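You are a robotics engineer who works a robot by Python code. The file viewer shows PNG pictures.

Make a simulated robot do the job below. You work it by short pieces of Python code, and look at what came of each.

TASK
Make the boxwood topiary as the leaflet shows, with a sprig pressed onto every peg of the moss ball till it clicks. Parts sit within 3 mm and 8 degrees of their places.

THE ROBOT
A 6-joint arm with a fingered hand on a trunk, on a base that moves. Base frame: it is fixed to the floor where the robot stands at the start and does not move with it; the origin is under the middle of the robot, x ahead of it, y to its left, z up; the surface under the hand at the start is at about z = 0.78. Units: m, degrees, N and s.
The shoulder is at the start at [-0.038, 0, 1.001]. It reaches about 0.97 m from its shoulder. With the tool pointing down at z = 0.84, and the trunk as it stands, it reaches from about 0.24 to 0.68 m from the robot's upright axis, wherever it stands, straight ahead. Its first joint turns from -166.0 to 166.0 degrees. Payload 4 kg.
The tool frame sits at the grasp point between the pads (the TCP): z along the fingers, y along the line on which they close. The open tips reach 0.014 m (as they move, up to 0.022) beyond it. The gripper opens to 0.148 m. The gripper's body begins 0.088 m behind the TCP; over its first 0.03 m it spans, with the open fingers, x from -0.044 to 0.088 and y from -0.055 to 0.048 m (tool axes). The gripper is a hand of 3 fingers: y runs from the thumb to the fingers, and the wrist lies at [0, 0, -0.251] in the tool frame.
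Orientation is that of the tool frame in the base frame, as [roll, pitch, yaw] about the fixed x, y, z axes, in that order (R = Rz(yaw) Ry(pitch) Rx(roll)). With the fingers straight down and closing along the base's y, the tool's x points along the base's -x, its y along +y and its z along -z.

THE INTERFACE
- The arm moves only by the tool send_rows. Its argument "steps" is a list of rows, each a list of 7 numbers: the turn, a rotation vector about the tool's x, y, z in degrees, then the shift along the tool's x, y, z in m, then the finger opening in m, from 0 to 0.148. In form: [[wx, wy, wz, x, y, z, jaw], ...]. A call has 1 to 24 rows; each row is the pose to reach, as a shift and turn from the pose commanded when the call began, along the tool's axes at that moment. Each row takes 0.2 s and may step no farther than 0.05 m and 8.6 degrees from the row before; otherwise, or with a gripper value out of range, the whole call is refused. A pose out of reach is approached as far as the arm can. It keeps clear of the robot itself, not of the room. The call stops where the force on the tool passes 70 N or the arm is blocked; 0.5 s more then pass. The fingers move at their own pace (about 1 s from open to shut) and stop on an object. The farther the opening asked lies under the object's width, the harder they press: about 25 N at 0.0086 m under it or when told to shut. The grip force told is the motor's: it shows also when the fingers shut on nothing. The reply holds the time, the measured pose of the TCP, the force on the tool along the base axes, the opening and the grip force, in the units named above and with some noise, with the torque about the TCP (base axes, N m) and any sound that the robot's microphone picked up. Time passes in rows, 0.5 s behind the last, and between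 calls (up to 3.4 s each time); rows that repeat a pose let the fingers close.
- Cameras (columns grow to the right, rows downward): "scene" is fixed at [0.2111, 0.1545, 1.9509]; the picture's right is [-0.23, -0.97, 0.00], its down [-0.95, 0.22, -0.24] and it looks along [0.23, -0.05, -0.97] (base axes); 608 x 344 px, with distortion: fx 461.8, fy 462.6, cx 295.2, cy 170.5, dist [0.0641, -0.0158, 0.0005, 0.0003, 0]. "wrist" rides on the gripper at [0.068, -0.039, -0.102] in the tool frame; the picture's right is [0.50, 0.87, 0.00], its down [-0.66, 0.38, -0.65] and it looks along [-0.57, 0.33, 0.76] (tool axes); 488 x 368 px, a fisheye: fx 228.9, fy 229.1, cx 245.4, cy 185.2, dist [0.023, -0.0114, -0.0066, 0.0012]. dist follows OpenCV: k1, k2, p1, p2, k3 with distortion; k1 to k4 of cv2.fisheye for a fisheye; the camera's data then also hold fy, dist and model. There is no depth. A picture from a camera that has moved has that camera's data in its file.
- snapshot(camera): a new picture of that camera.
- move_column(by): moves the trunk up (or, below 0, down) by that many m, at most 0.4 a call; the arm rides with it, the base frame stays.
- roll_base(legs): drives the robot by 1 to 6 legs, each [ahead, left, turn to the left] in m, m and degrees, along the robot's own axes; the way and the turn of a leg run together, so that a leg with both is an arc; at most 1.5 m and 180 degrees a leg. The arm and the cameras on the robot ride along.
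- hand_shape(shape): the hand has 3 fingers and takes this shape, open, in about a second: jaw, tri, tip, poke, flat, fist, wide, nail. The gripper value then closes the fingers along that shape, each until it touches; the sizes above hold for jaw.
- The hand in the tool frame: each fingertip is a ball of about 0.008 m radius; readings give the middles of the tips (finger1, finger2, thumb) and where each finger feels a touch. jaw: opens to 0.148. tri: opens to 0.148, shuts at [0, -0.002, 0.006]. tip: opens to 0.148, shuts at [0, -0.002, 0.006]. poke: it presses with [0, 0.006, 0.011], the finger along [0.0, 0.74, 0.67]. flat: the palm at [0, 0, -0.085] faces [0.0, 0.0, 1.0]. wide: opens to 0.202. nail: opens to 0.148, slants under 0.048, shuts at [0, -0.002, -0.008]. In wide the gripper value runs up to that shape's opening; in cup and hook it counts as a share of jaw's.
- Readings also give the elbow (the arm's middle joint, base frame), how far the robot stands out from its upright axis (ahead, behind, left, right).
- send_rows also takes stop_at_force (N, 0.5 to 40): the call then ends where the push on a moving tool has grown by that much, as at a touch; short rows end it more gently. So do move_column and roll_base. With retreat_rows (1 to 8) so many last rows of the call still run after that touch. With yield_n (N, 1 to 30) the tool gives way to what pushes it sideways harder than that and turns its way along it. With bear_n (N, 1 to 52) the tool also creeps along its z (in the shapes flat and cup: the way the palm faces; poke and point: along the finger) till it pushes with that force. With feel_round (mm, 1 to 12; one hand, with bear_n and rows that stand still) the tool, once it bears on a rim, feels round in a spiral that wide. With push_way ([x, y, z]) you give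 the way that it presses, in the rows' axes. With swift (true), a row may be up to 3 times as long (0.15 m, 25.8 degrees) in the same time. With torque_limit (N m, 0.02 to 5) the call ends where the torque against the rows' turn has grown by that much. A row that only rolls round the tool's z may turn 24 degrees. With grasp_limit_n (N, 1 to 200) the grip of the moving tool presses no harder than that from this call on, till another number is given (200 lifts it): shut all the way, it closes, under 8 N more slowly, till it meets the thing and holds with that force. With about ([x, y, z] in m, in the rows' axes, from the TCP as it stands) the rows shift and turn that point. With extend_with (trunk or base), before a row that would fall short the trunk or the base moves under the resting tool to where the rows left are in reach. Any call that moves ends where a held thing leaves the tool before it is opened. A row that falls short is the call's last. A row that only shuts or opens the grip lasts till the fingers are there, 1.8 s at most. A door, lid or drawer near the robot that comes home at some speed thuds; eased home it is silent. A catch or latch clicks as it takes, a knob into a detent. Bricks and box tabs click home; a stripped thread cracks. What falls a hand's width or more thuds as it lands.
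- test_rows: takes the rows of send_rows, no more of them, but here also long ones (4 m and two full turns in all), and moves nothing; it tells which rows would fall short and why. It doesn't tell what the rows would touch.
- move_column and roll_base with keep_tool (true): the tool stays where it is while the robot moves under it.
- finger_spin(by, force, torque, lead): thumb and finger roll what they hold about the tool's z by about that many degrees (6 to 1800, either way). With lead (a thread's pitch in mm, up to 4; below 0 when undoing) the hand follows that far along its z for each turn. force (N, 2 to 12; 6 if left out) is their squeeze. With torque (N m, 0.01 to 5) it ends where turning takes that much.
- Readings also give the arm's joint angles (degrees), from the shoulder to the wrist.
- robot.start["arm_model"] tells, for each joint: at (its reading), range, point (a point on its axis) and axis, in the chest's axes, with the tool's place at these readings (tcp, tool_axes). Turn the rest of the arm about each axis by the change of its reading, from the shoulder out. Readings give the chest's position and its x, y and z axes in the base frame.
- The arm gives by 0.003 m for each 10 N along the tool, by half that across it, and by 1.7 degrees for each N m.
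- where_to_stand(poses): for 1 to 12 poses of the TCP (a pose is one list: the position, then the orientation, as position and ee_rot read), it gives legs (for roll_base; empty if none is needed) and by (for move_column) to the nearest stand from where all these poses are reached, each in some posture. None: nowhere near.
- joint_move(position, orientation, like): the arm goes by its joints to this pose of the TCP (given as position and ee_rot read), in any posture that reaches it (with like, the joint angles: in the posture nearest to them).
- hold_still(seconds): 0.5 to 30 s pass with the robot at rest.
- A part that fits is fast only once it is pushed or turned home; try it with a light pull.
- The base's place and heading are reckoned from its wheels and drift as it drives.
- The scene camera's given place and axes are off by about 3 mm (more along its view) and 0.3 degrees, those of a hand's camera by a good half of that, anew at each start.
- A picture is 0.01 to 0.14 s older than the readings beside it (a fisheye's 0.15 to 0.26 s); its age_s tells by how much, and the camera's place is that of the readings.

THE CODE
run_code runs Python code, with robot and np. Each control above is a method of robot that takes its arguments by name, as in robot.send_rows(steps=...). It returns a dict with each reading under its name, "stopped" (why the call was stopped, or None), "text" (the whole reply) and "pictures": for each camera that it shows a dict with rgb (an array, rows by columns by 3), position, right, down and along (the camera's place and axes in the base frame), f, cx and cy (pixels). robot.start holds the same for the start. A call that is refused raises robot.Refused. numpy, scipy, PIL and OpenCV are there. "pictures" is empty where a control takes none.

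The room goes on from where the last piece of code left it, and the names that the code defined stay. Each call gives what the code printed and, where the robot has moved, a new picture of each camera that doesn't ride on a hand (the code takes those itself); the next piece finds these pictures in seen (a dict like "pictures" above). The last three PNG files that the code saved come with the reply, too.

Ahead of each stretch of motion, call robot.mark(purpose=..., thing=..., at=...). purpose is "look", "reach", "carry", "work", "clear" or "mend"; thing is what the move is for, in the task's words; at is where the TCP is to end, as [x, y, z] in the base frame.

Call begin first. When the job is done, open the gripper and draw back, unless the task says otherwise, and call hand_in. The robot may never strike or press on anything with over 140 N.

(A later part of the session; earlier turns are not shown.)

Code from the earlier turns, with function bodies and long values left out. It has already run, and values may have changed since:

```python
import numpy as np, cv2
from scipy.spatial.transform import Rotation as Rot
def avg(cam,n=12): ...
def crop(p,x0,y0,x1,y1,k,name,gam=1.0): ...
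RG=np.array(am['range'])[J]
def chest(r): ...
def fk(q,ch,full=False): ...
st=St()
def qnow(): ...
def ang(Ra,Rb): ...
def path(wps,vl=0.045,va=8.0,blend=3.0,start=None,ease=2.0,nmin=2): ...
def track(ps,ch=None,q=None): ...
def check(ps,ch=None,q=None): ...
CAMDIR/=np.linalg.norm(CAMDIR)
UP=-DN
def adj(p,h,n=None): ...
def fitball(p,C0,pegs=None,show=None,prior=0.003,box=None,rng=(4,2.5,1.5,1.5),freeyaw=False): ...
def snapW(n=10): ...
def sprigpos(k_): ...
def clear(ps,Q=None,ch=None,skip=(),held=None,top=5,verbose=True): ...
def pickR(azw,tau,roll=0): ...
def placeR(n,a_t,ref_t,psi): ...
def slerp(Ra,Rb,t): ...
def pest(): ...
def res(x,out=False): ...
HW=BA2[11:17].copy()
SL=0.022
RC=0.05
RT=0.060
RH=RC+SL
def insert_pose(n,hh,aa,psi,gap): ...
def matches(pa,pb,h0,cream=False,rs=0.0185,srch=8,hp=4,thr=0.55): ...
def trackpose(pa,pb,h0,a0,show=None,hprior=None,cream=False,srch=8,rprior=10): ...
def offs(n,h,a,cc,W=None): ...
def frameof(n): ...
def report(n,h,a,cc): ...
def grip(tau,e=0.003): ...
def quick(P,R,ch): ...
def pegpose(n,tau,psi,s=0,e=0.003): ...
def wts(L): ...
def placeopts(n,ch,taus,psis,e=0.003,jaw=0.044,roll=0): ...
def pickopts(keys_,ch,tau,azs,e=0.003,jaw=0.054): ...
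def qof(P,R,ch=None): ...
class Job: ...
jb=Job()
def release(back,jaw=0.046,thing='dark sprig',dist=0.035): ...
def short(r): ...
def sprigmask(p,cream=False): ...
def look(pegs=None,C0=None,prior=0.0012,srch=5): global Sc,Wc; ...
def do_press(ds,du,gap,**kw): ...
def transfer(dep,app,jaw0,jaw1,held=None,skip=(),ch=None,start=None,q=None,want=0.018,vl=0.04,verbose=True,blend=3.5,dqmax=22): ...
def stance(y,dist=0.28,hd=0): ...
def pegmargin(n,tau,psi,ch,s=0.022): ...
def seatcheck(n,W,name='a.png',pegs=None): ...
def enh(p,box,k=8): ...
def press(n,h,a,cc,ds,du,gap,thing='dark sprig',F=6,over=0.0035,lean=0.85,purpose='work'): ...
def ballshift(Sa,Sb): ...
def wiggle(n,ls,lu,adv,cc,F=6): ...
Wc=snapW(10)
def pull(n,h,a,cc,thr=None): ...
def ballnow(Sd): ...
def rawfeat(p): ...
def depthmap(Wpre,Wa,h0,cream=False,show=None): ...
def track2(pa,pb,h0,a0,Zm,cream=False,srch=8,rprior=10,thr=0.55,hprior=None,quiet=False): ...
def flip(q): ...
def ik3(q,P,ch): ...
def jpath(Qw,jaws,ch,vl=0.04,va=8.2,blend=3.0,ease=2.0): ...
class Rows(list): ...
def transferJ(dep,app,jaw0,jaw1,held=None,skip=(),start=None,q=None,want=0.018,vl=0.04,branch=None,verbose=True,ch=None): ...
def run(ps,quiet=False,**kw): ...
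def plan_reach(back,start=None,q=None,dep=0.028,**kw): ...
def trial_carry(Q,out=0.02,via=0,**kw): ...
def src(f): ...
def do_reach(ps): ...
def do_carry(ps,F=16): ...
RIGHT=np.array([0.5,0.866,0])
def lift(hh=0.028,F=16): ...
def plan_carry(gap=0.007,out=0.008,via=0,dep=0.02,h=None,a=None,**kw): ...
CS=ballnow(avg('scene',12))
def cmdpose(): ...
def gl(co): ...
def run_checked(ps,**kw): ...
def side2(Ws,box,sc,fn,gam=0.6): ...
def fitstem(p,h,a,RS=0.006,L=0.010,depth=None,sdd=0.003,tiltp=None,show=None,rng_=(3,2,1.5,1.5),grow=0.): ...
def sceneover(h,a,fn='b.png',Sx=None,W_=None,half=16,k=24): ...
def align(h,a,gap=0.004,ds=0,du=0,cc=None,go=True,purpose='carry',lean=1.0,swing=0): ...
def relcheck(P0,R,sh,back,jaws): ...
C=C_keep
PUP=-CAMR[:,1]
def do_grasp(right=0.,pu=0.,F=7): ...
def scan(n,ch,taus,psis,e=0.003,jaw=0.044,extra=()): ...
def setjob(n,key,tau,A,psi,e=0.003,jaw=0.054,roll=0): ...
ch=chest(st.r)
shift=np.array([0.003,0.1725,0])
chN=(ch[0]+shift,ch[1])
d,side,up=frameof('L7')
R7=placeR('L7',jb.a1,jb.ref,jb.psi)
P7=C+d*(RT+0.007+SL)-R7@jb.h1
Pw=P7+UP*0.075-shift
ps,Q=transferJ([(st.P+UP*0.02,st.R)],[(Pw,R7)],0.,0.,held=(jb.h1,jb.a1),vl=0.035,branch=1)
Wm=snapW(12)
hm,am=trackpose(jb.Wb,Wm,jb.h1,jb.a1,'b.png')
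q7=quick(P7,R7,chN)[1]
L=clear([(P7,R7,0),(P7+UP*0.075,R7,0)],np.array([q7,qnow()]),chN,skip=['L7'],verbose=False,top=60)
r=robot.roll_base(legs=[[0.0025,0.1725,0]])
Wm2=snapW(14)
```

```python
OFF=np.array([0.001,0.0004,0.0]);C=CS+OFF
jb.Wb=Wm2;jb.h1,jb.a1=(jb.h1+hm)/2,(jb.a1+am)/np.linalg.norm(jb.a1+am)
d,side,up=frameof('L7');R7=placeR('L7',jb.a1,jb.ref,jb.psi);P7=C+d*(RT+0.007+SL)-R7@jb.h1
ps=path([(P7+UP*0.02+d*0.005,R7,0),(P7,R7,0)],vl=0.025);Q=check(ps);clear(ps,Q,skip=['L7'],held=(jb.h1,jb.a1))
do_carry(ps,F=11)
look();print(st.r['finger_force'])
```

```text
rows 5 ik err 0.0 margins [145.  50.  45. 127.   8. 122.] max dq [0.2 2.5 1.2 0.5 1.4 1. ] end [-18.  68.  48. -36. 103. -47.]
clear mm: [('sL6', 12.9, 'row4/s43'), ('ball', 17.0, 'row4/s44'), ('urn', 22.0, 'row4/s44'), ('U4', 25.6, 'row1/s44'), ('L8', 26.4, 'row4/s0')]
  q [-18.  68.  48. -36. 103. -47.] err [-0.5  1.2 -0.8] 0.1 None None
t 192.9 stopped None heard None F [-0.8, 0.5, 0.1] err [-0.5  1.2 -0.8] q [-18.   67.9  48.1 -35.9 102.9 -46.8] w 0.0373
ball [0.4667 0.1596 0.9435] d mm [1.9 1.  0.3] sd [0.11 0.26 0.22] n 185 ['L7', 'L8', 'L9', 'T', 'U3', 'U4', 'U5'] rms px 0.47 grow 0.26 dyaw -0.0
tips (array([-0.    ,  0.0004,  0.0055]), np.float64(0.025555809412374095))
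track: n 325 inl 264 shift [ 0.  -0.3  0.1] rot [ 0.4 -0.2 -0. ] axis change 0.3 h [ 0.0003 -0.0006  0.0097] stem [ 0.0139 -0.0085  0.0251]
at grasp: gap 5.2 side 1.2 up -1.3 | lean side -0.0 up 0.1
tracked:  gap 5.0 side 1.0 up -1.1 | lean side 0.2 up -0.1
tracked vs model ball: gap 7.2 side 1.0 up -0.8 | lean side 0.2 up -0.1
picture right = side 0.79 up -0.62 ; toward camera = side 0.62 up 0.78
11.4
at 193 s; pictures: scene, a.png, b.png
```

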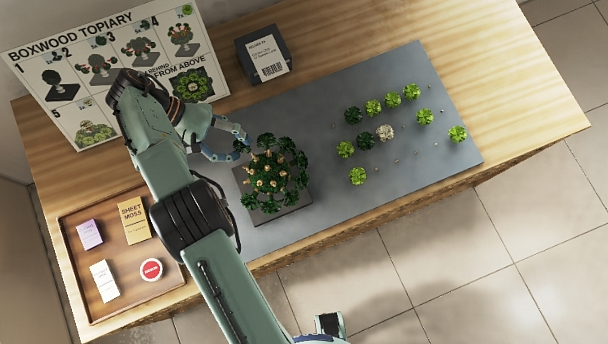

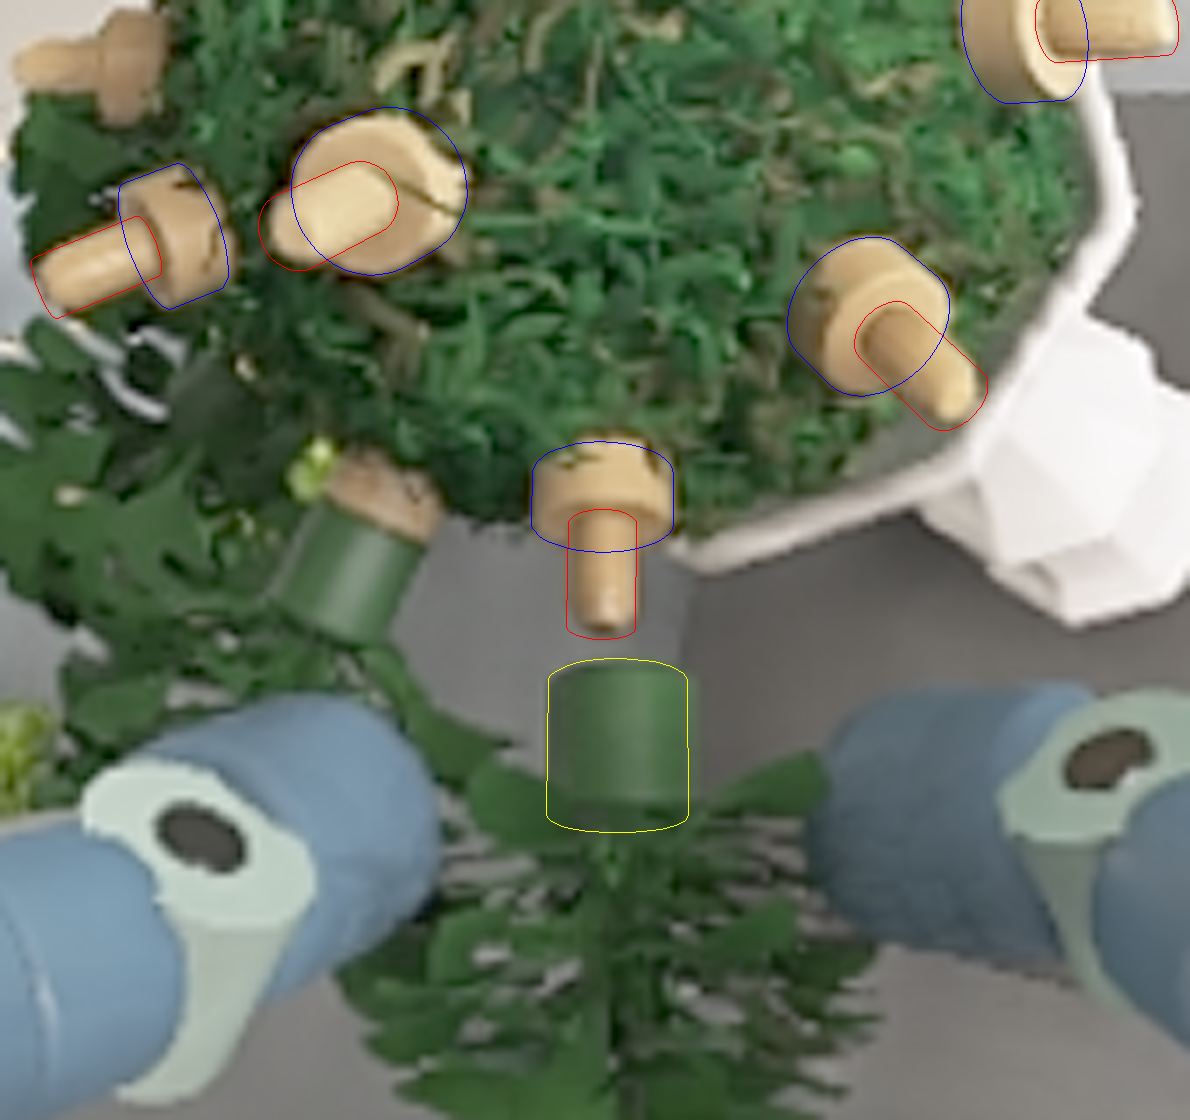

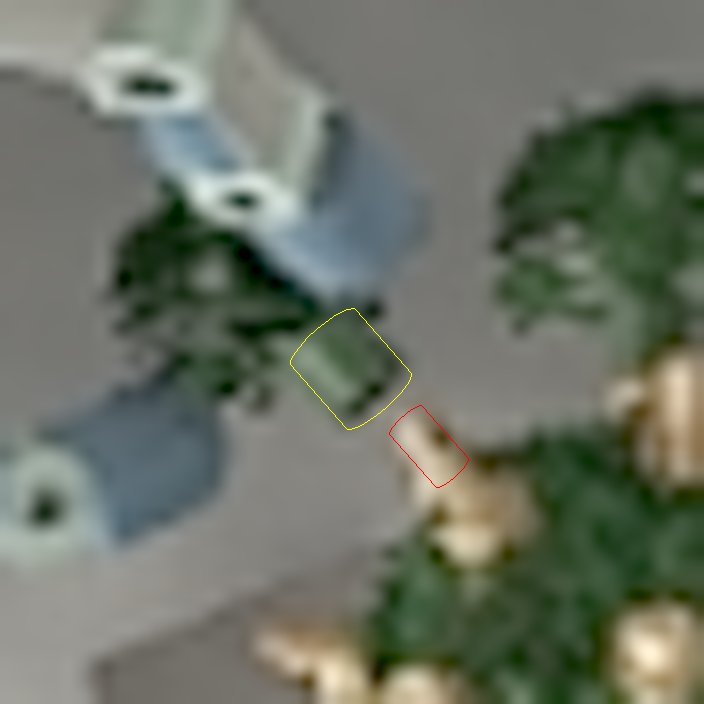

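```python
do_press(-1.1,1.2,5.0,F=7,lean=0.7,over=0.005)
```

```text
press: turned 0.2 tips [[0.0211, 0.0132, 0.0049], [-0.022, 0.0135, 0.006], [-0.0002, -0.0243, 0.0053]] grip 11.2 ['stopped in row 12'] 12
  seat gap -1.2 side -0.2 up 0.4 | F out 3.9 side 0.9 up -1.9 | heard snap | stopped True
pull: moved 0.7 mm ['stopped in row 8']
  seat gap -0.5 side -0.8 up 0.4 | F out -0.3 side 0.9 up -1.1 | heard None | stopped True
HOME ['L3', 'L4', 'L2', 'L1', 'L0', 'L6', 'L5', 'L7']
plinth corners px [(0.88, 0.85, 0.901), (0.18, -0.84, 0.986), (0.11, -2.73, 0.215), (-0.26, -0.67, 0.965)]
at 199 s; pictures: scene, a.png, b.png
```

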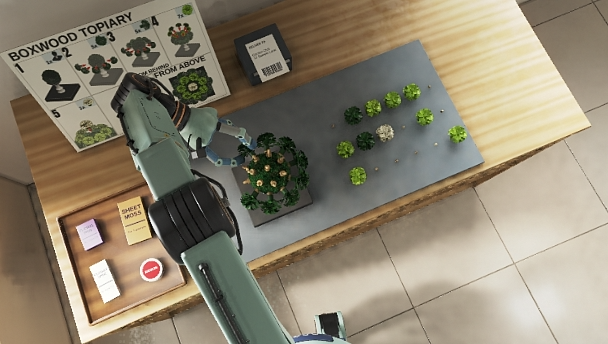

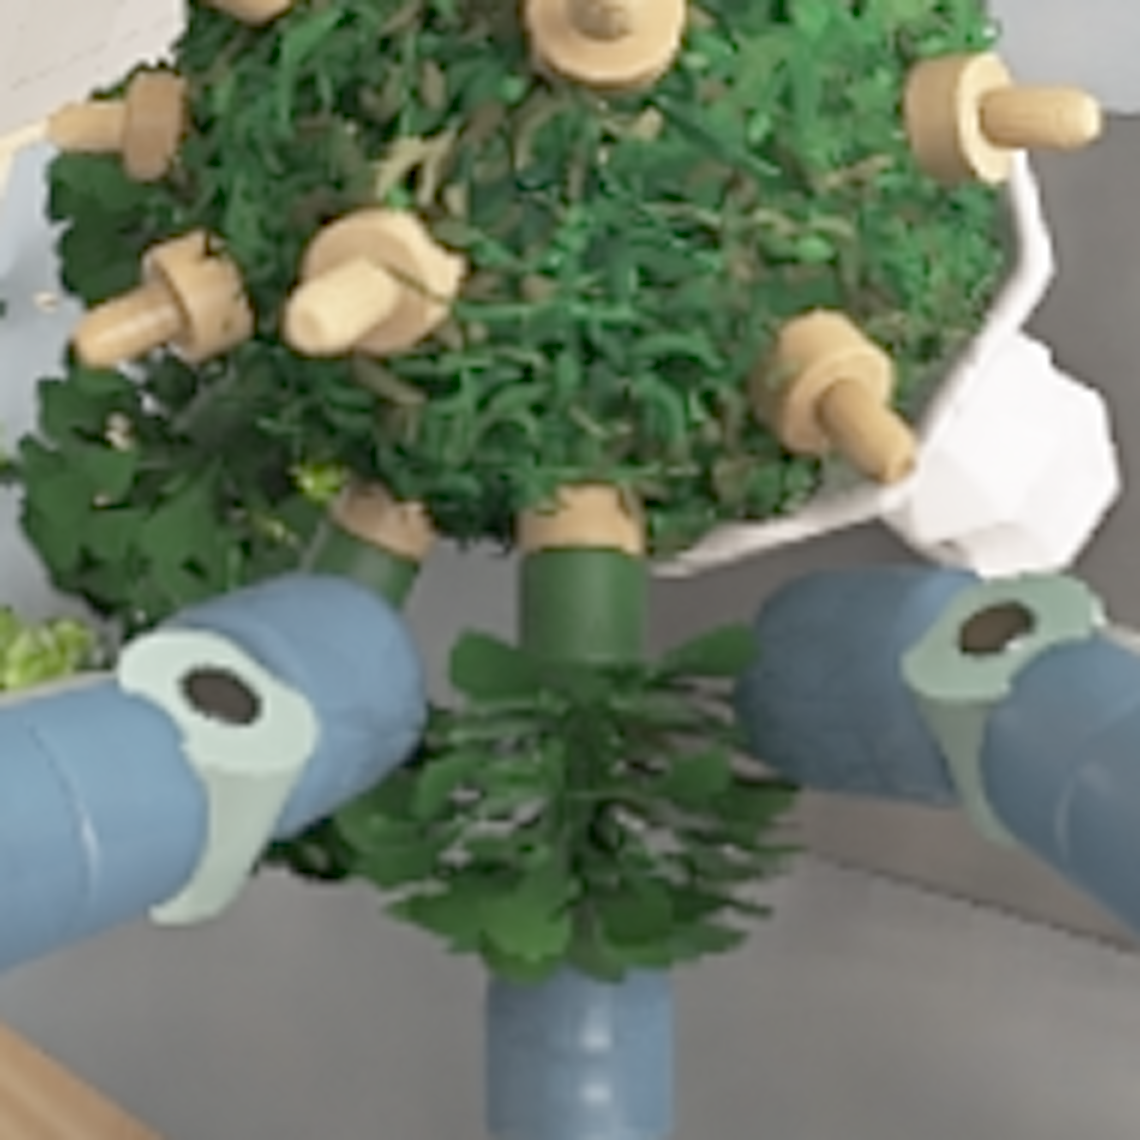

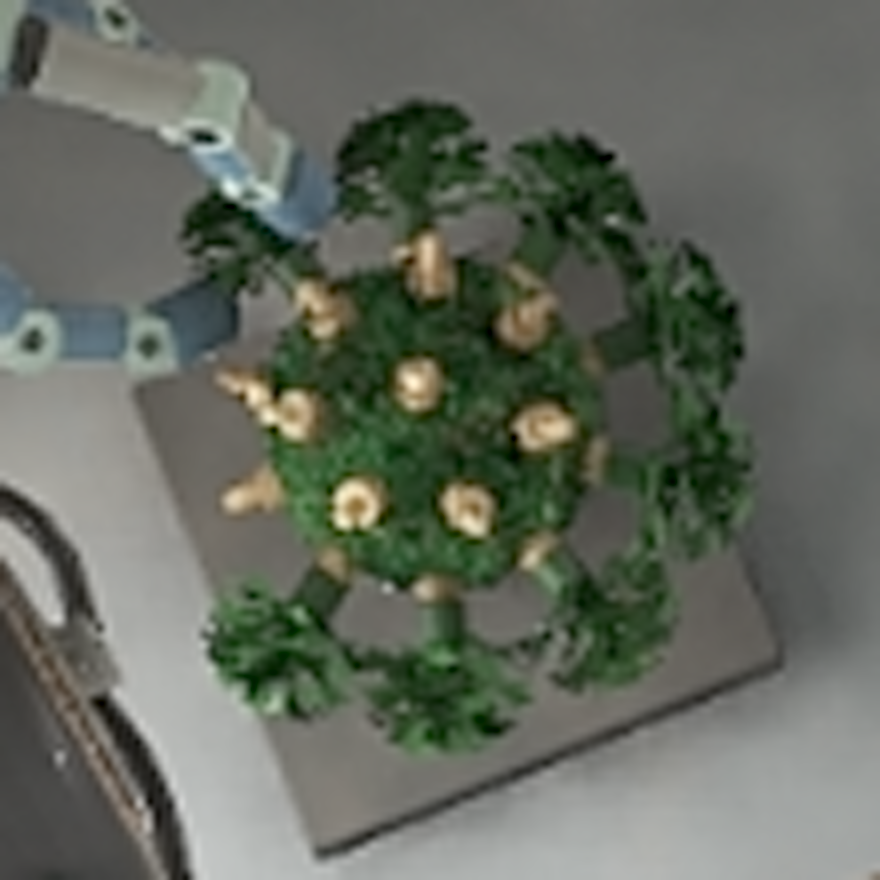

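```python
OFF=np.array([0.0018,0.001,0.0]);C=CS+OFF
_sprigpos0=sprigpos
def sprigpos(k): return _sprigpos0(k)+OFF
def options(n,keys_,taus,As,psis,e=0.0035,jaw=0.053,top=8,minc=4.5,minm=10,rjaw=0.046):
    ch=chest(st.r);d=frameof(n)[0];back=-st.R[:,2];qs=track([(st.P+back*0.05,st.R,0)])[0][-1];Rs=st.R;out=[]
    for tau in taus:
        h,a=grip(tau,e);PL=[]
        for psi in psis:
            R=placeR(n,a,CAMDIR,psi);P=C+d*RH-R@h;c=clear([(P,R,rjaw),(P+d*0.01,R,rjaw),(P-R[:,2]*0.015,R,rjaw)],ch=ch,skip=[n],verbose=False)[0][1][0]*1e3
            if c<minc: continue
            m,q=quick(P+d*0.02,R,ch);m=min(m,quick(P,R,ch)[0],172-abs(q[5]),164-abs(q[3]),q[4]-12)
            if m>=minm: PL.append((psi,c,m,q,R))
        for k_ in keys_:
            for A in As:
                Rg=pickR(A,tau);Pg=sprigpos(k_)-Rg@h;m,q=quick(Pg,Rg,ch);m=min(m,172-abs(q[5]),164-abs(q[3]),q[4]-12)
                if m<minm: continue
                c=clear([(Pg-Rg[:,2]*s,Rg,jaw) for s in (0,0.015,0.03)],np.array([q]*3),ch,skip=[k_],verbose=False)[0][1][0]*1e3
                if c<minc: continue
                def cost(qa,qb,Ra,Rb):
                    Rm=[fk(qa+(qb-qa)*t,ch)[1] for t in np.linspace(0,1,5)];return max(sum(ang(x,y) for x,y in zip(Rm[:-1],Rm[1:]))/8.2,np.abs(qa-qb).max()/13,9)
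                c1=cost(qs,q,Rs,Rg)
                for psi,cp,mp,qp,Rp in PL: out.append((c1+cost(q,qp,Rg,Rp)+tau*0.05-0.3*min(c,cp,9),k_,tau,A,psi,round(c),round(cp),round(m),round(mp),q.round(),qp.round()))
    out.sort(key=lambda x:x[0]);print('start',qs.round())
    seen_=set();k=0
    for o in out:
        if (o[1],o[2],o[3]) in seen_: continue
        seen_.add((o[1],o[2],o[3]));print('%.1f key %s tau %d A %d psi %d clear %d/%d margin %d/%d'%o[:9],o[9],o[10]);k+=1
        if k>=top: break
options('L8',[(1,1),(2,1)],(24,28),(70,85,100,115,130,145,175,190,205),(-50,-40,-30))
```

```text
start [-20.  69.  41. -36. 109. -49.]
25.3 key (2, 1) tau 24 A 115 psi -50 clear 5/13 margin 14/14 [ 16.  57.  82. -41.  26.  25.] [-30.  66.  67. -53. 101. -39.]
27.6 key (2, 1) tau 28 A 100 psi -50 clear 5/12 margin 24/19 [ 13.  60.  77. -45.  36.  44.] [-30.  63.  72. -53.  96. -38.]
28.0 key (1, 1) tau 28 A 100 psi -50 clear 5/12 margin 15/19 [ 16.  53.  94. -60.  27.  58.] [-30.  63.  72. -53.  96. -38.]
29.4 key (2, 1) tau 28 A 85 psi -50 clear 7/12 margin 35/19 [ 13.  64.  67. -38.  47.  50.] [-30.  63.  72. -53.  96. -38.]
29.8 key (2, 1) tau 24 A 85 psi -50 clear 5/13 margin 34/14 [ 14.  64.  67. -32.  46.  44.] [-30.  66.  67. -53. 101. -39.]
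29.9 key (1, 1) tau 24 A 85 psi -50 clear 5/13 margin 23/14 [ 17.  55.  87. -41.  35.  52.] [-30.  66.  67. -53. 101. -39.]
30.2 key (1, 1) tau 28 A 85 psi -50 clear 5/12 margin 25/19 [ 15.  56.  87. -48.  37.  59.] [-30.  63.  72. -53.  96. -38.]
31.2 key (2, 1) tau 24 A 70 psi -50 clear 10/13 margin 42/14 [ 14.  68.  57. -28.  57.  52.] [-30.  66.  67. -53. 101. -39.]
at 199 s; pictures: none, as the robot has not moved
```

```python
def relclear(jaw,back=None):
    back=-st.R[:,2] if back is None else back;P0=jb.Cw+frameof(jb.n)[0]*RH-st.R@jb.h2+(C-jb.Cw)
    print('release',[[(n,round(float(v[0])*1e3,1)) for n,v in clear([(P0+back*t,st.R,jaw)],verbose=False,top=2)] for t in (0,0.004,0.015,0.035)])
def nextreach(n,key,tau,A,psi,e=0.0035,jaw=0.053,rjaw=0.046,maxrows=34,**kw):
    back=-st.R[:,2];relclear(rjaw);old=jb.thing
    S_rel=(st.P+back*0.035,st.R,rjaw);q_rel=track([S_rel])[0][-1]
    setjob(n,key,tau,A,psi,e=e,jaw=jaw)
    ps,Q=plan_reach(back,start=S_rel,q=q_rel,dep=0.015,branch=1,**kw)
    far=[i for i,p in enumerate(ps) if np.linalg.norm(p[0]-S_rel[0])>0.02 and np.linalg.norm(p[0]-ps[-1][0])>0.02]
    cl=clear([ps[i] for i in far],Q[far],verbose=False)[0][1][0]
    assert len(ps)<=maxrows and cl>0.012 and Q[:,4].min()>9,(len(ps),cl,Q[:,4].min())
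    release(back,jaw=rjaw,thing=old);assert not st.r['stopped'] and not st.r.get('heard')
    do_reach(ps);print((jb.Wpre['Pall']-st.P)*1e3)
    crop(avg('scene',8),215,110,335,230,7,'b.png',0.7)
nextreach('L8',(2,1),26,100,-45)
```

```text
release [[('sL7', 2.9), ('L8', 7.4)], [('sL7', 3.6), ('L8', 9.0)], [('sL7', 8.0), ('L8', 16.1)], [('sL7', 21.5), ('L8', 33.2)]]
q pick [ 14.  60.  76. -41.  35.  39.] q place [-28.  62.  74. -52.  96. -42.] clear mm: [('(2, 2)', 4.2, 'row0/s12'), ('(1, 0)', 8.6, 'row0/s30'), ('mat', 9.1, 'row0/s0')]
bow (0, 0.08, 1, 1) mid clearance 19 rows [16] margins [145.  50.  39. 123.   9. 125.] end [ 13.  56.  79. -41.  37.  39.]
clear mm: [('sL6', 18.7, 'row10/s41'), ('(2, 1)', 18.7, 'row15/s12'), ('sL7', 19.8, 'row1/s0'), ('(1, 0)', 19.9, 'row15/s28')]
released None None [0.7, -0.5, -0.4] None
  q [ 13.  57.  78. -40.  37.  39.] err [ 1.   0.2 -0. ] 0.1 None None
t 204.2 stopped None heard None F [-0.2, 0.6, 0.1] err [ 1.   0.2 -0. ] q [ 13.   56.7  78.4 -40.4  36.8  39.1] w 0.0518
[[ 1.1026  0.68    0.4004]
 [ 0.4699 -0.6821  1.2861]
 [ 0.8281 -0.2181 -0.4994]]
at 204 s; pictures: scene, c.png, b.png
```

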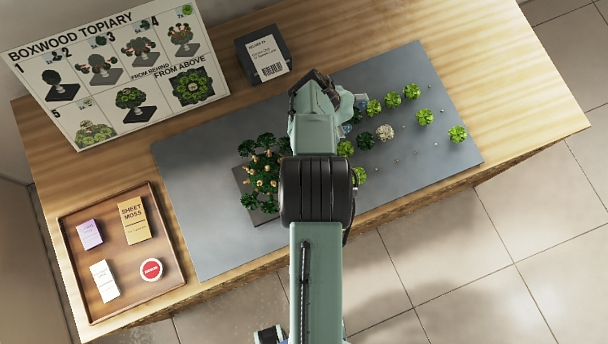

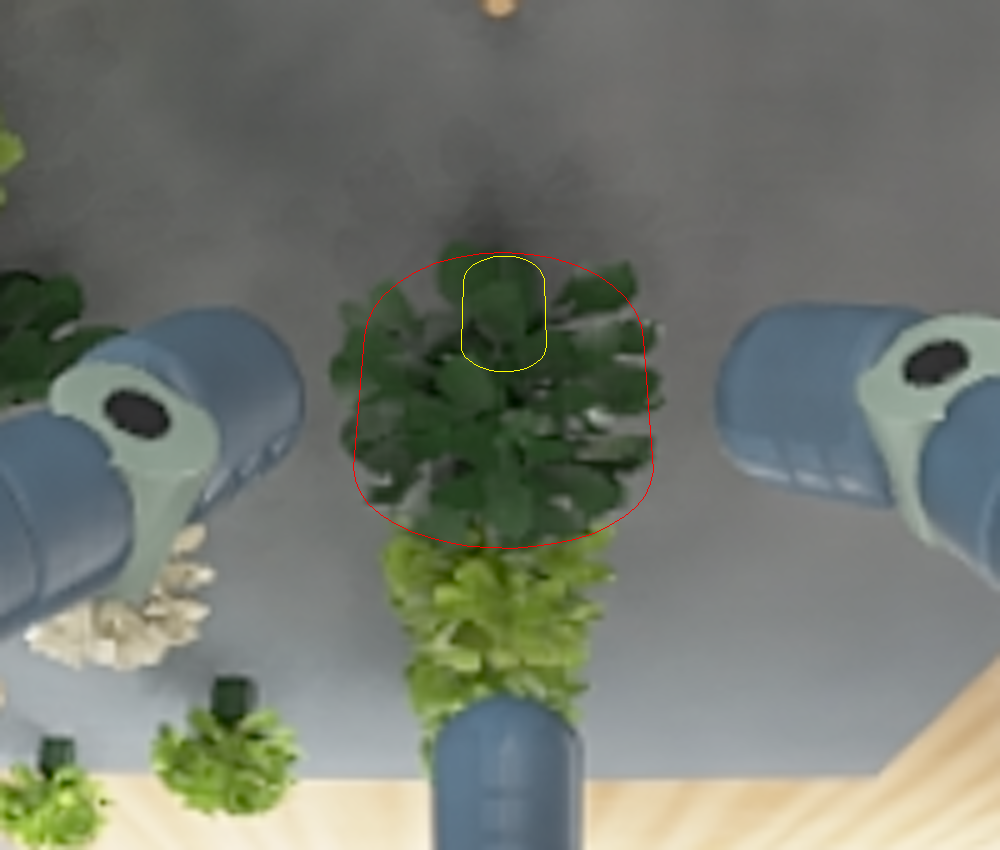

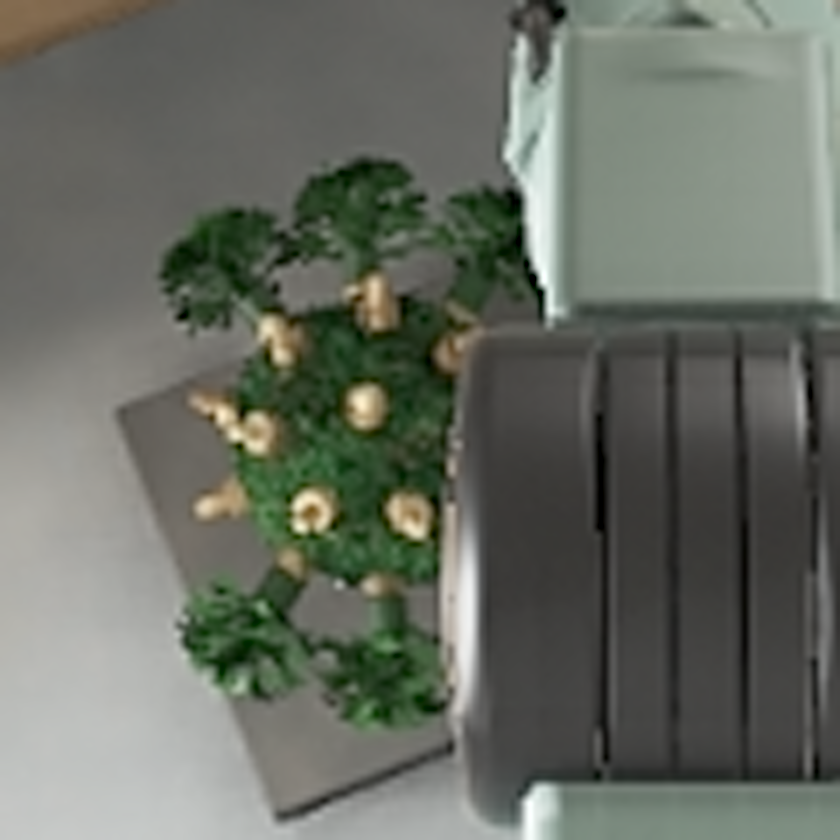

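```python
do_grasp(right=-0.4,pu=0.6)
```

```text
t 205.4 stopped None heard None F [0.4, -0.3, 0.6] err [1.2 0.4 0.3] q [ 14.   60.1  76.1 -41.4  35.4  39.4] w 0.0518
off target [ 0.5  0.4 -0. ] None
t 206.7 stopped None heard None F [-0.3, -0.4, 1.0] err [ 0.8  0.4 -0.3] q [ 14.   60.1  76.2 -41.6  35.4  39.6] w 0.0356
tips [[0.0221, 0.0133, 0.0056], [-0.0237, 0.0143, 0.006], [-0.0004, -0.0238, 0.0057]] circ (array([-0.0011,  0.002 ,  0.0058]), np.float64(0.025780968944656084)) h0 [-0.0003 -0.0003  0.0089] grip 4.8
track: n 379 inl 313 shift [-0.1  0.9 -0.4] rot [ 0.1 -0.  -0.3] axis change 0.2 h [-0.0004  0.0006  0.0085] stem [ 0.0079 -0.0043  0.0283]
at 207 s; pictures: scene, b.png, a.png
```

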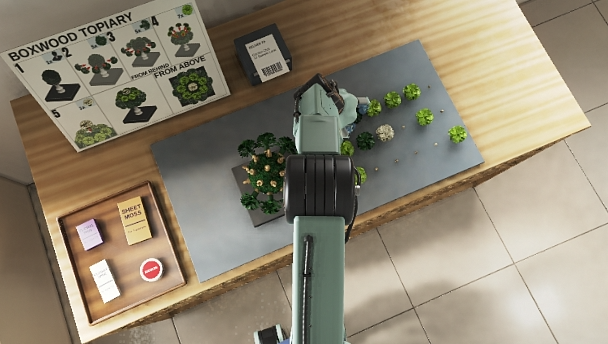

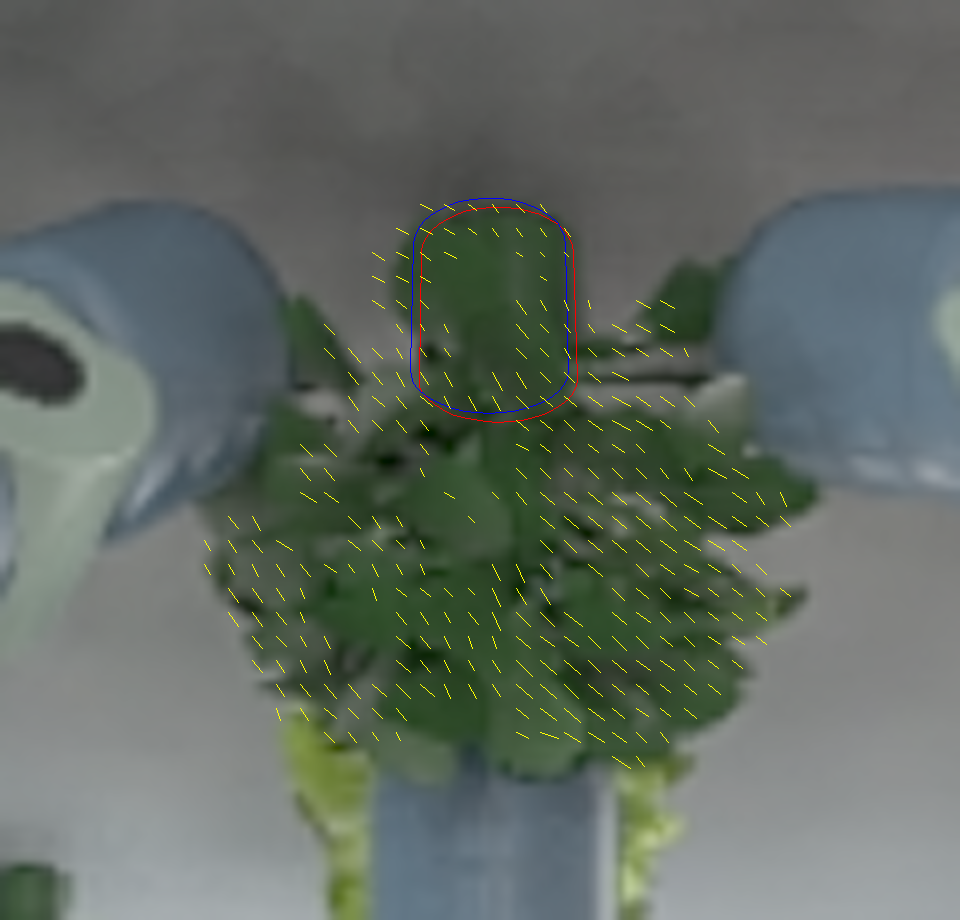

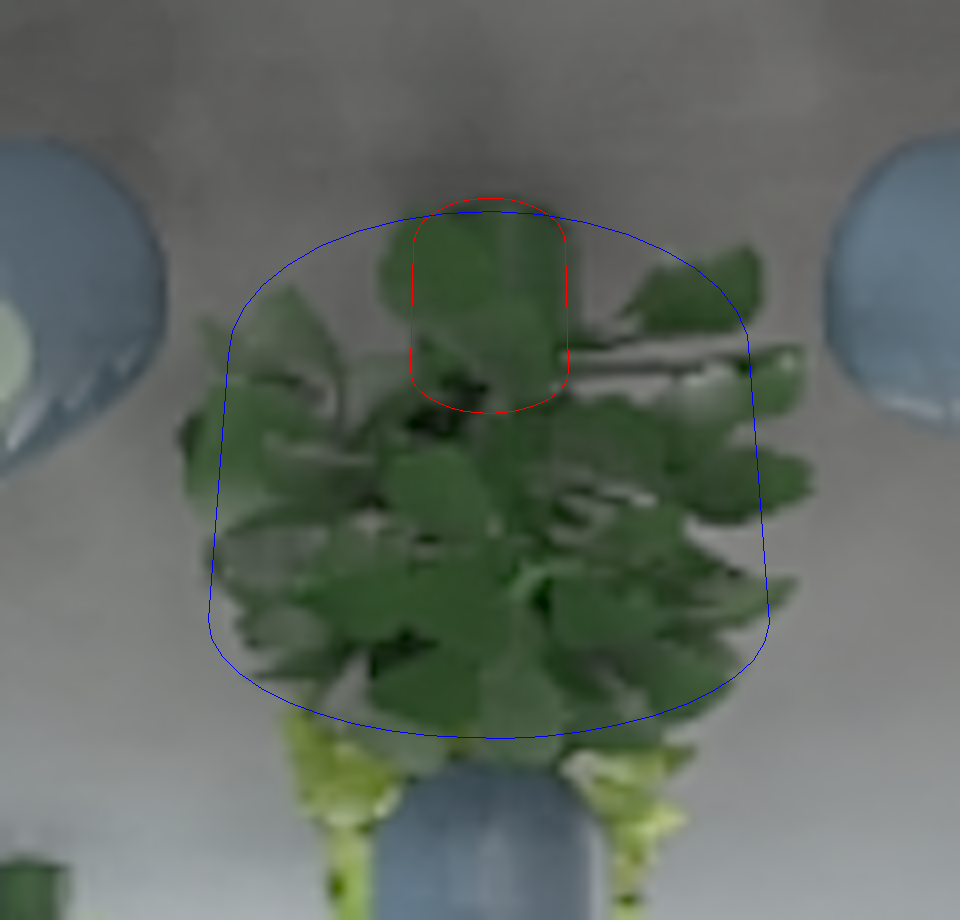

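```python
def liftcarry(F=12,out=0.012,via=0,maxrows=30,**kw):
    lift(F=F);print('grip',st.r['finger_force']);assert not st.r['stopped'] and 0.026<st.r['gripper_width']<0.042
    ch_=np.degrees(np.arccos(min(1,jb.al@jb.a1)));assert ch_<3,ch_
    jb.Wb=jb.Wl;jb.h1,jb.a1=jb.hl,jb.al
    ps,Q=plan_carry(out=out,via=via,branch=1,**kw)
    far=[i for i,p in enumerate(ps) if np.linalg.norm(p[0]-st.P)>0.02 and np.linalg.norm(p[0]-ps[-1][0])>0.02]
    cl=clear([ps[i] for i in far],Q[far],held=(jb.h1,jb.a1),verbose=False)[0][1][0]
    assert len(ps)<=maxrows and cl>0.011 and Q[:,4].min()>9 and np.minimum(Q-RG[:,0],RG[:,1]-Q).min()>3,(len(ps),cl,Q[:,4].min())
    do_carry(ps,F=F);look();print('grip',st.r['finger_force'])
jb.h1=jb.h1+RIGHT*0.0004
liftcarry(via=UP*0.03,out=0.012)
```

```text
t 208.0 stopped None heard None F [0.4, -0.2, 0.2] err [-0.1 -0.3  1.6] q [ 14.1  56.7  77.7 -39.9  36.7  37.4] w 0.0335
tips (array([-0.0008,  0.0024,  0.0057]), np.float64(0.025371249969193405))
track: n 359 inl 300 shift [0.4 0.3 0.2] rot [ 0.1  0.4 -0.2] axis change 0.4 h [0.0002 0.0013 0.0087] stem [ 0.0087 -0.0037  0.0284]
grip 8.3
bow (0.11, 0.025, 1, 1) mid clearance 18 rows [19] margins [135.  55.  65. 113.  17. 128.] end [-29.  63.  71. -51.  97. -43.]
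clear mm: [('sL7', 12.9, 'row18/s43'), ('ball', 17.0, 'row18/s44'), ('sL5', 19.8, 'row3/s41'), ('U4', 21.3, 'row15/s44')]
  q [-29.  64.  70. -52.  98. -43.] err [1.2 0.6 0.5] 0.4 None None
t 212.1 stopped None heard None F [0.0, 0.6, 0.1] err [1.2 0.6 0.5] q [-29.2  63.7  70.2 -51.5  97.5 -43. ] w 0.0329
ball [0.4651 0.1586 0.941 ] d mm [-0.6 -0.6 -2.2] sd [0.05 0.4  0.2 ] n 154 ['L8', 'L9', 'T', 'U4', 'U5', 'U6'] rms px 0.44 grow 0.3 dyaw -0.0
tips (array([-0.0012,  0.0022,  0.0058]), np.float64(0.025156212976861835))
track: n 165 inl 120 shift [ 0.1 -0.   0.1] rot [-1.2  0.3  0.6] axis change 1.3 h [0.0003 0.0012 0.0088] stem [ 0.0089 -0.0032  0.0285]
at grasp: gap 8.8 side -1.1 up 2.8 | lean side 0.0 up 0.1
tracked:  gap 8.7 side -0.8 up 2.4 | lean side -0.7 up 1.2
tracked vs model ball: gap 7.9 side -0.6 up 0.2 | lean side -0.7 up 1.2
picture right = side 0.71 up -0.71 ; toward camera = side 0.71 up 0.70
grip 8.4
at 212 s; pictures: scene, a.png, b.png
```

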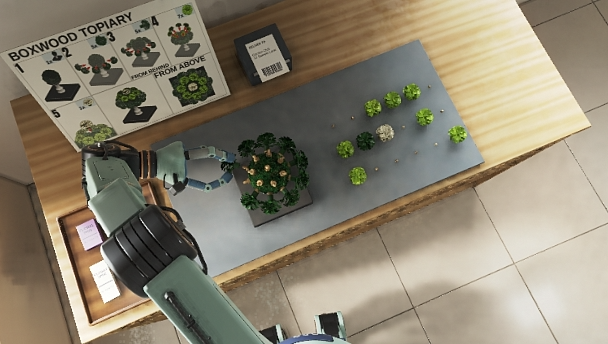

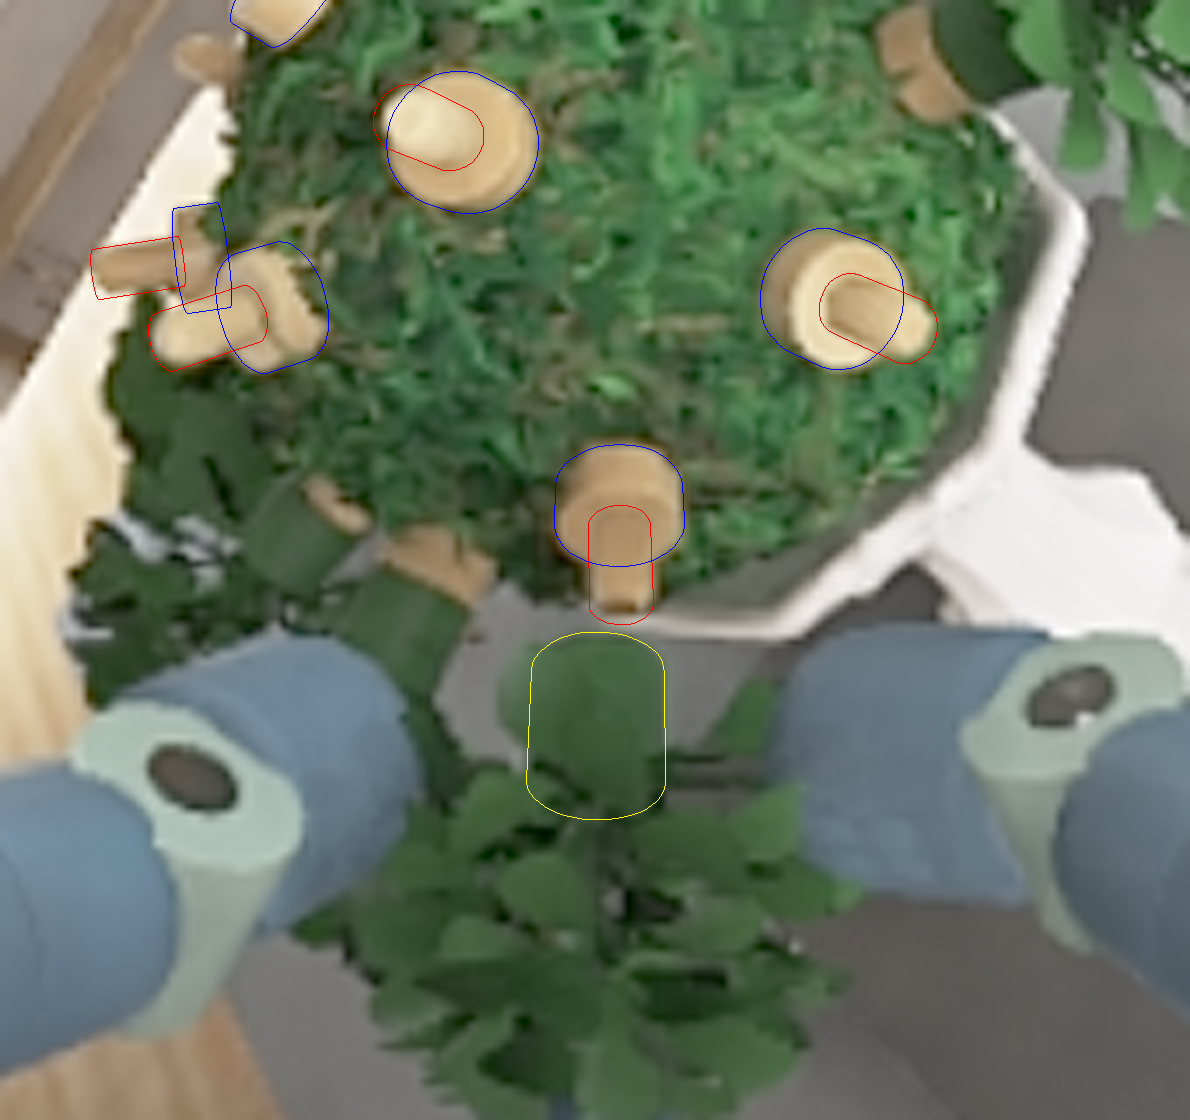

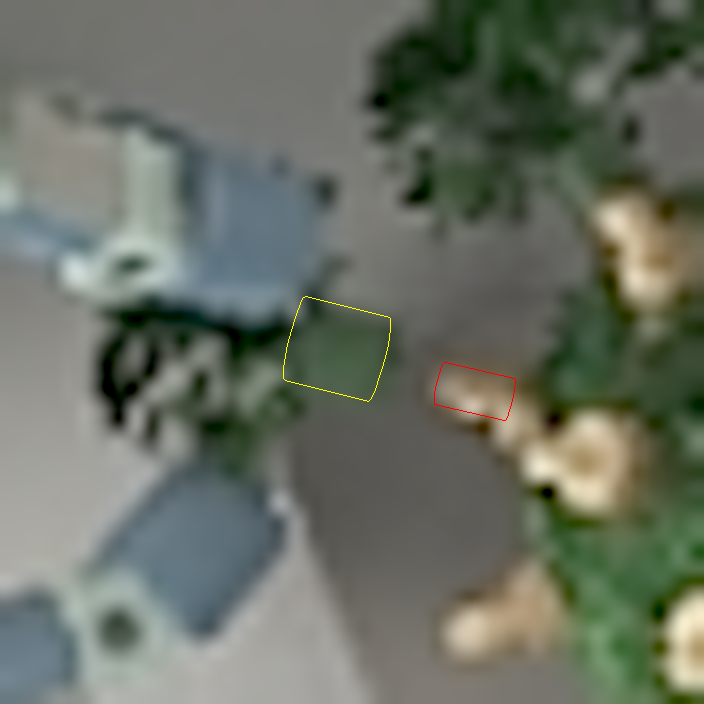

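```python
def press(n,h,a,cc,ds,du,gap,thing='dark sprig',F=6,over=0.0035,lean=0.85,purpose='work',G=None):
    d,side,up=frameof(n);R0_=st.R.copy();Aw=Wc['R']@a;rv=np.cross(Aw,d)*lean;stem=h-a*SL
    R=Rot.from_rotvec(rv).as_matrix()@R0_
    Pa=st.P+R0_@stem-R@stem+side*ds*1e-3+up*du*1e-3;g=gap*1e-3;L=g+RT-RC+over
    robot.mark(purpose=purpose,thing=thing,at=list(Pa-d*(g+RT-RC)))
    s0=max(0,g-0.004);ss=[s0*0.5,s0+0.0005,s0+0.0015];ss+=list(np.linspace(ss[-1],L,int(np.ceil((L-ss[-1])/0.002))+1)[1:])
    rows=[(Pa-d*s,R,0) for s in ss];rows[0]=(0.3*st.P+0.7*Pa-d*ss[0],slerp(R0_,R,0.7),0)
    r=run(rows,stop_at_force=F,quiet=True,**({'grasp_limit_n':G} if G else {}))
    if r['stopped']: st.P=Pa+d*((pest()-Wc['P']+Wc['Pcmd']-Pa)@d);st.R=R
    print('press: turned %.1f'%np.degrees(np.linalg.norm(rv)),'tips',r['fingertips'],'grip',r['finger_force'],[k for k in r if k.startswith('stopped in')],len(rows));report(n,h,a,cc)
    return 'snap' in str(r.get('heard')) or 'click' in str(r.get('heard'))
do_press(0.9,-2.5,8.5,F=7,lean=0.6,over=0.005,G=16)
```

```text
press: turned 0.8 tips [[0.021, 0.013, 0.0049], [-0.0234, 0.014, 0.0061], [0.0002, -0.0218, 0.0061]] grip 16.5 ['stopped in row 7'] 12
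  seat gap 10.9 side 0.7 up -1.2 | F out 1.7 side 0.5 up -0.6 | heard None | stopped True
NOT HOME ['L3', 'L4', 'L2', 'L1', 'L0', 'L6', 'L5', 'L7']
plinth corners px [(-8.16, -3.89, 0.779), (0.37, -0.83, 0.954), (0.61, -2.15, 0.329), (-0.15, -0.69, 0.981)]
at 214 s; pictures: scene, a.png, b.png
```

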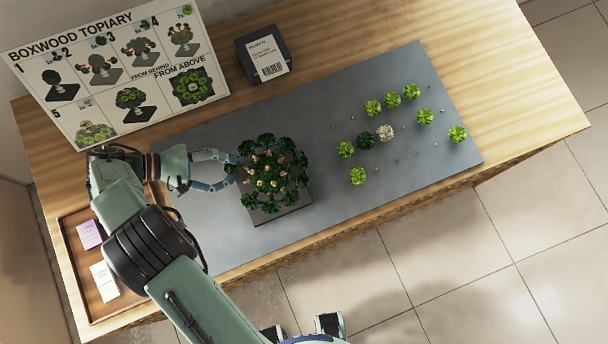

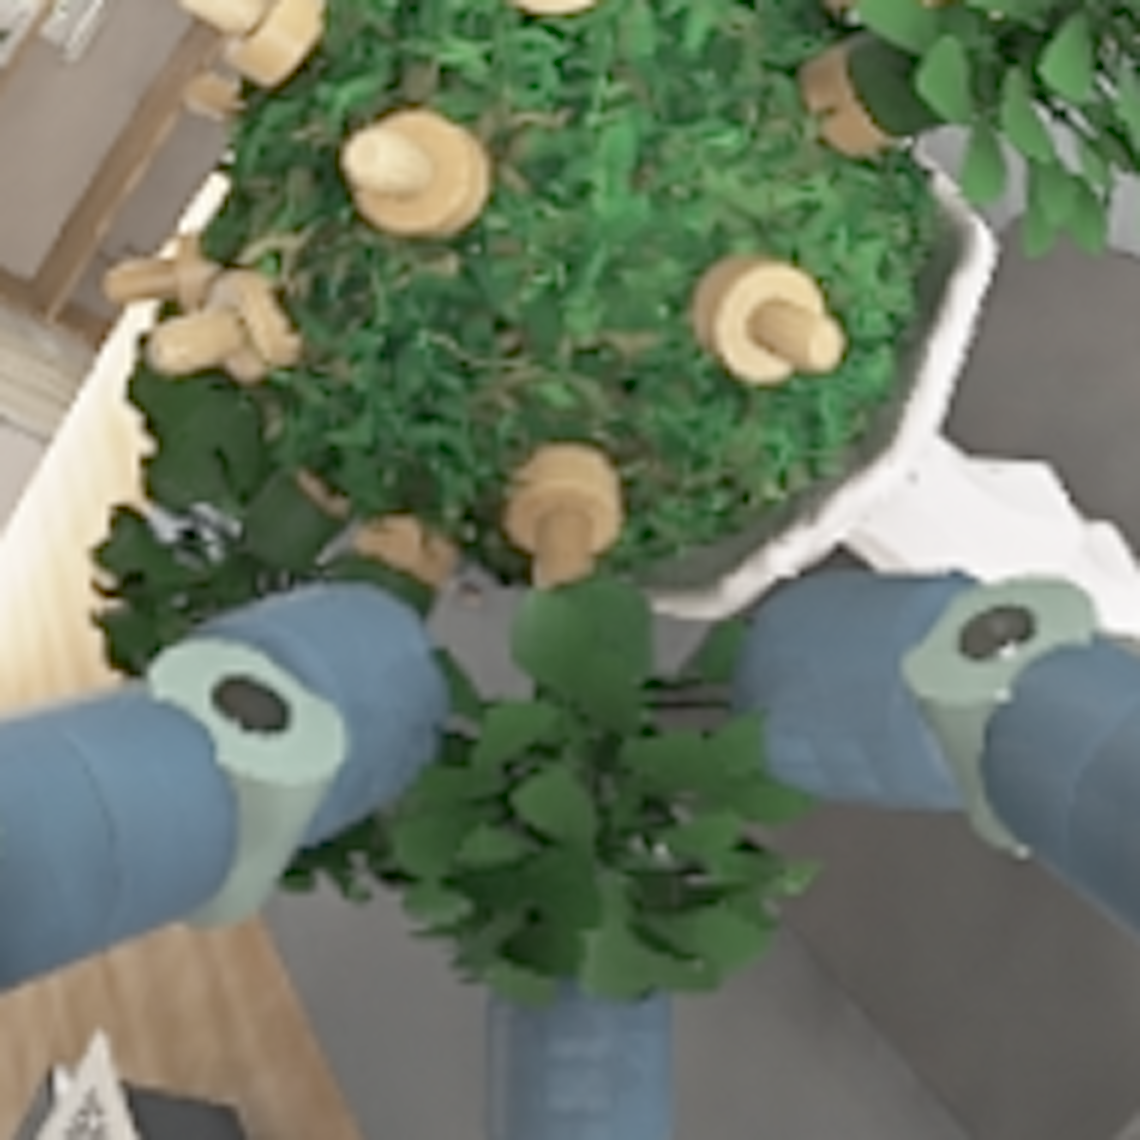

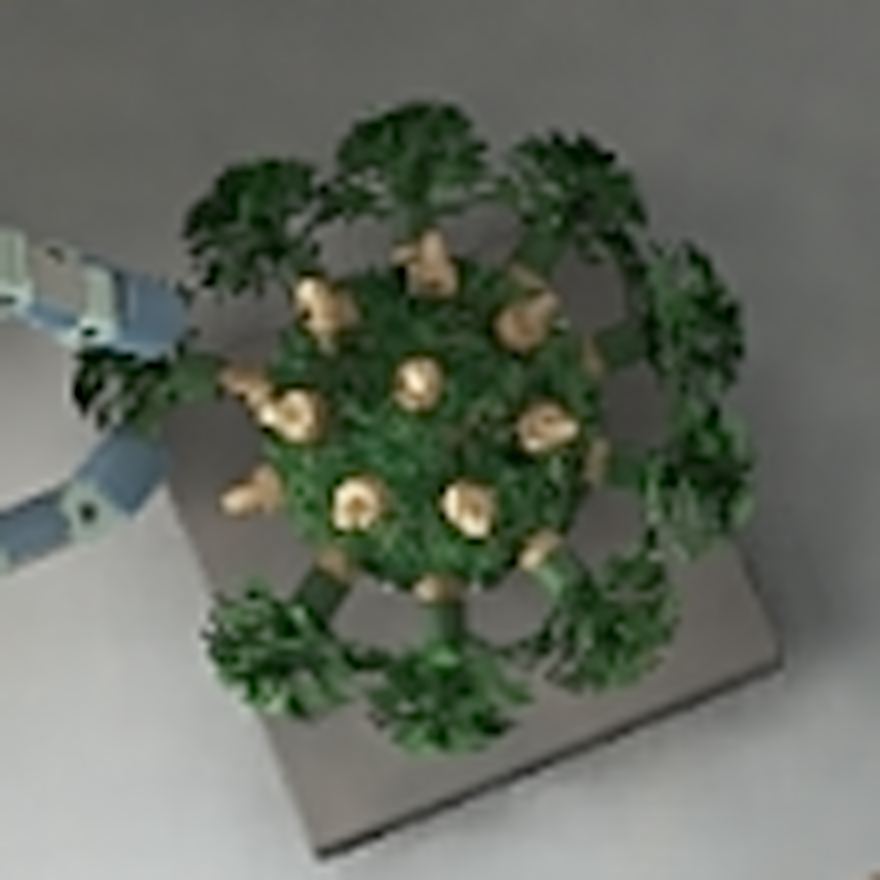

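```python
jb.Wb=Wc;jb.h1,jb.a1=jb.h2,jb.a2
look(C0=jb.Cw,srch=8);print(st.r['fingertips'])
side2([jb.Wb,Wc],(195,110,300,230),7,'c.png')
```

```text
ball [0.4656 0.1595 0.9433] d mm [0.5 0.9 2.3] sd [0.05 0.37 0.18] n 169 ['L8', 'L9', 'T', 'U4', 'U5', 'U6'] rms px 0.46 grow 0.33 dyaw -0.0
tips (array([-0.0014,  0.0028,  0.0057]), np.float64(0.024658127463532978))
track: n 333 inl 254 shift [-0.2  0.8 -0.4] rot [ 0.2 -0.4 -0.7] axis change 0.7 h [0.0001 0.0021 0.0083] stem [ 0.0085 -0.0026  0.0281]
at grasp: gap 0.3 side 0.7 up -3.6 | lean side -0.3 up 0.4
tracked:  gap 0.9 side 0.7 up -4.2 | lean side 0.3 up 0.1
tracked vs model ball: gap 1.1 side 0.8 up -4.1 | lean side 0.3 up 0.1
picture right = side 0.71 up -0.71 ; toward camera = side 0.71 up 0.71
[[0.021, 0.013, 0.0049], [-0.0234, 0.014, 0.0061], [0.0002, -0.0218, 0.0061]]
at 214 s; pictures: a.png, b.png, c.png
```

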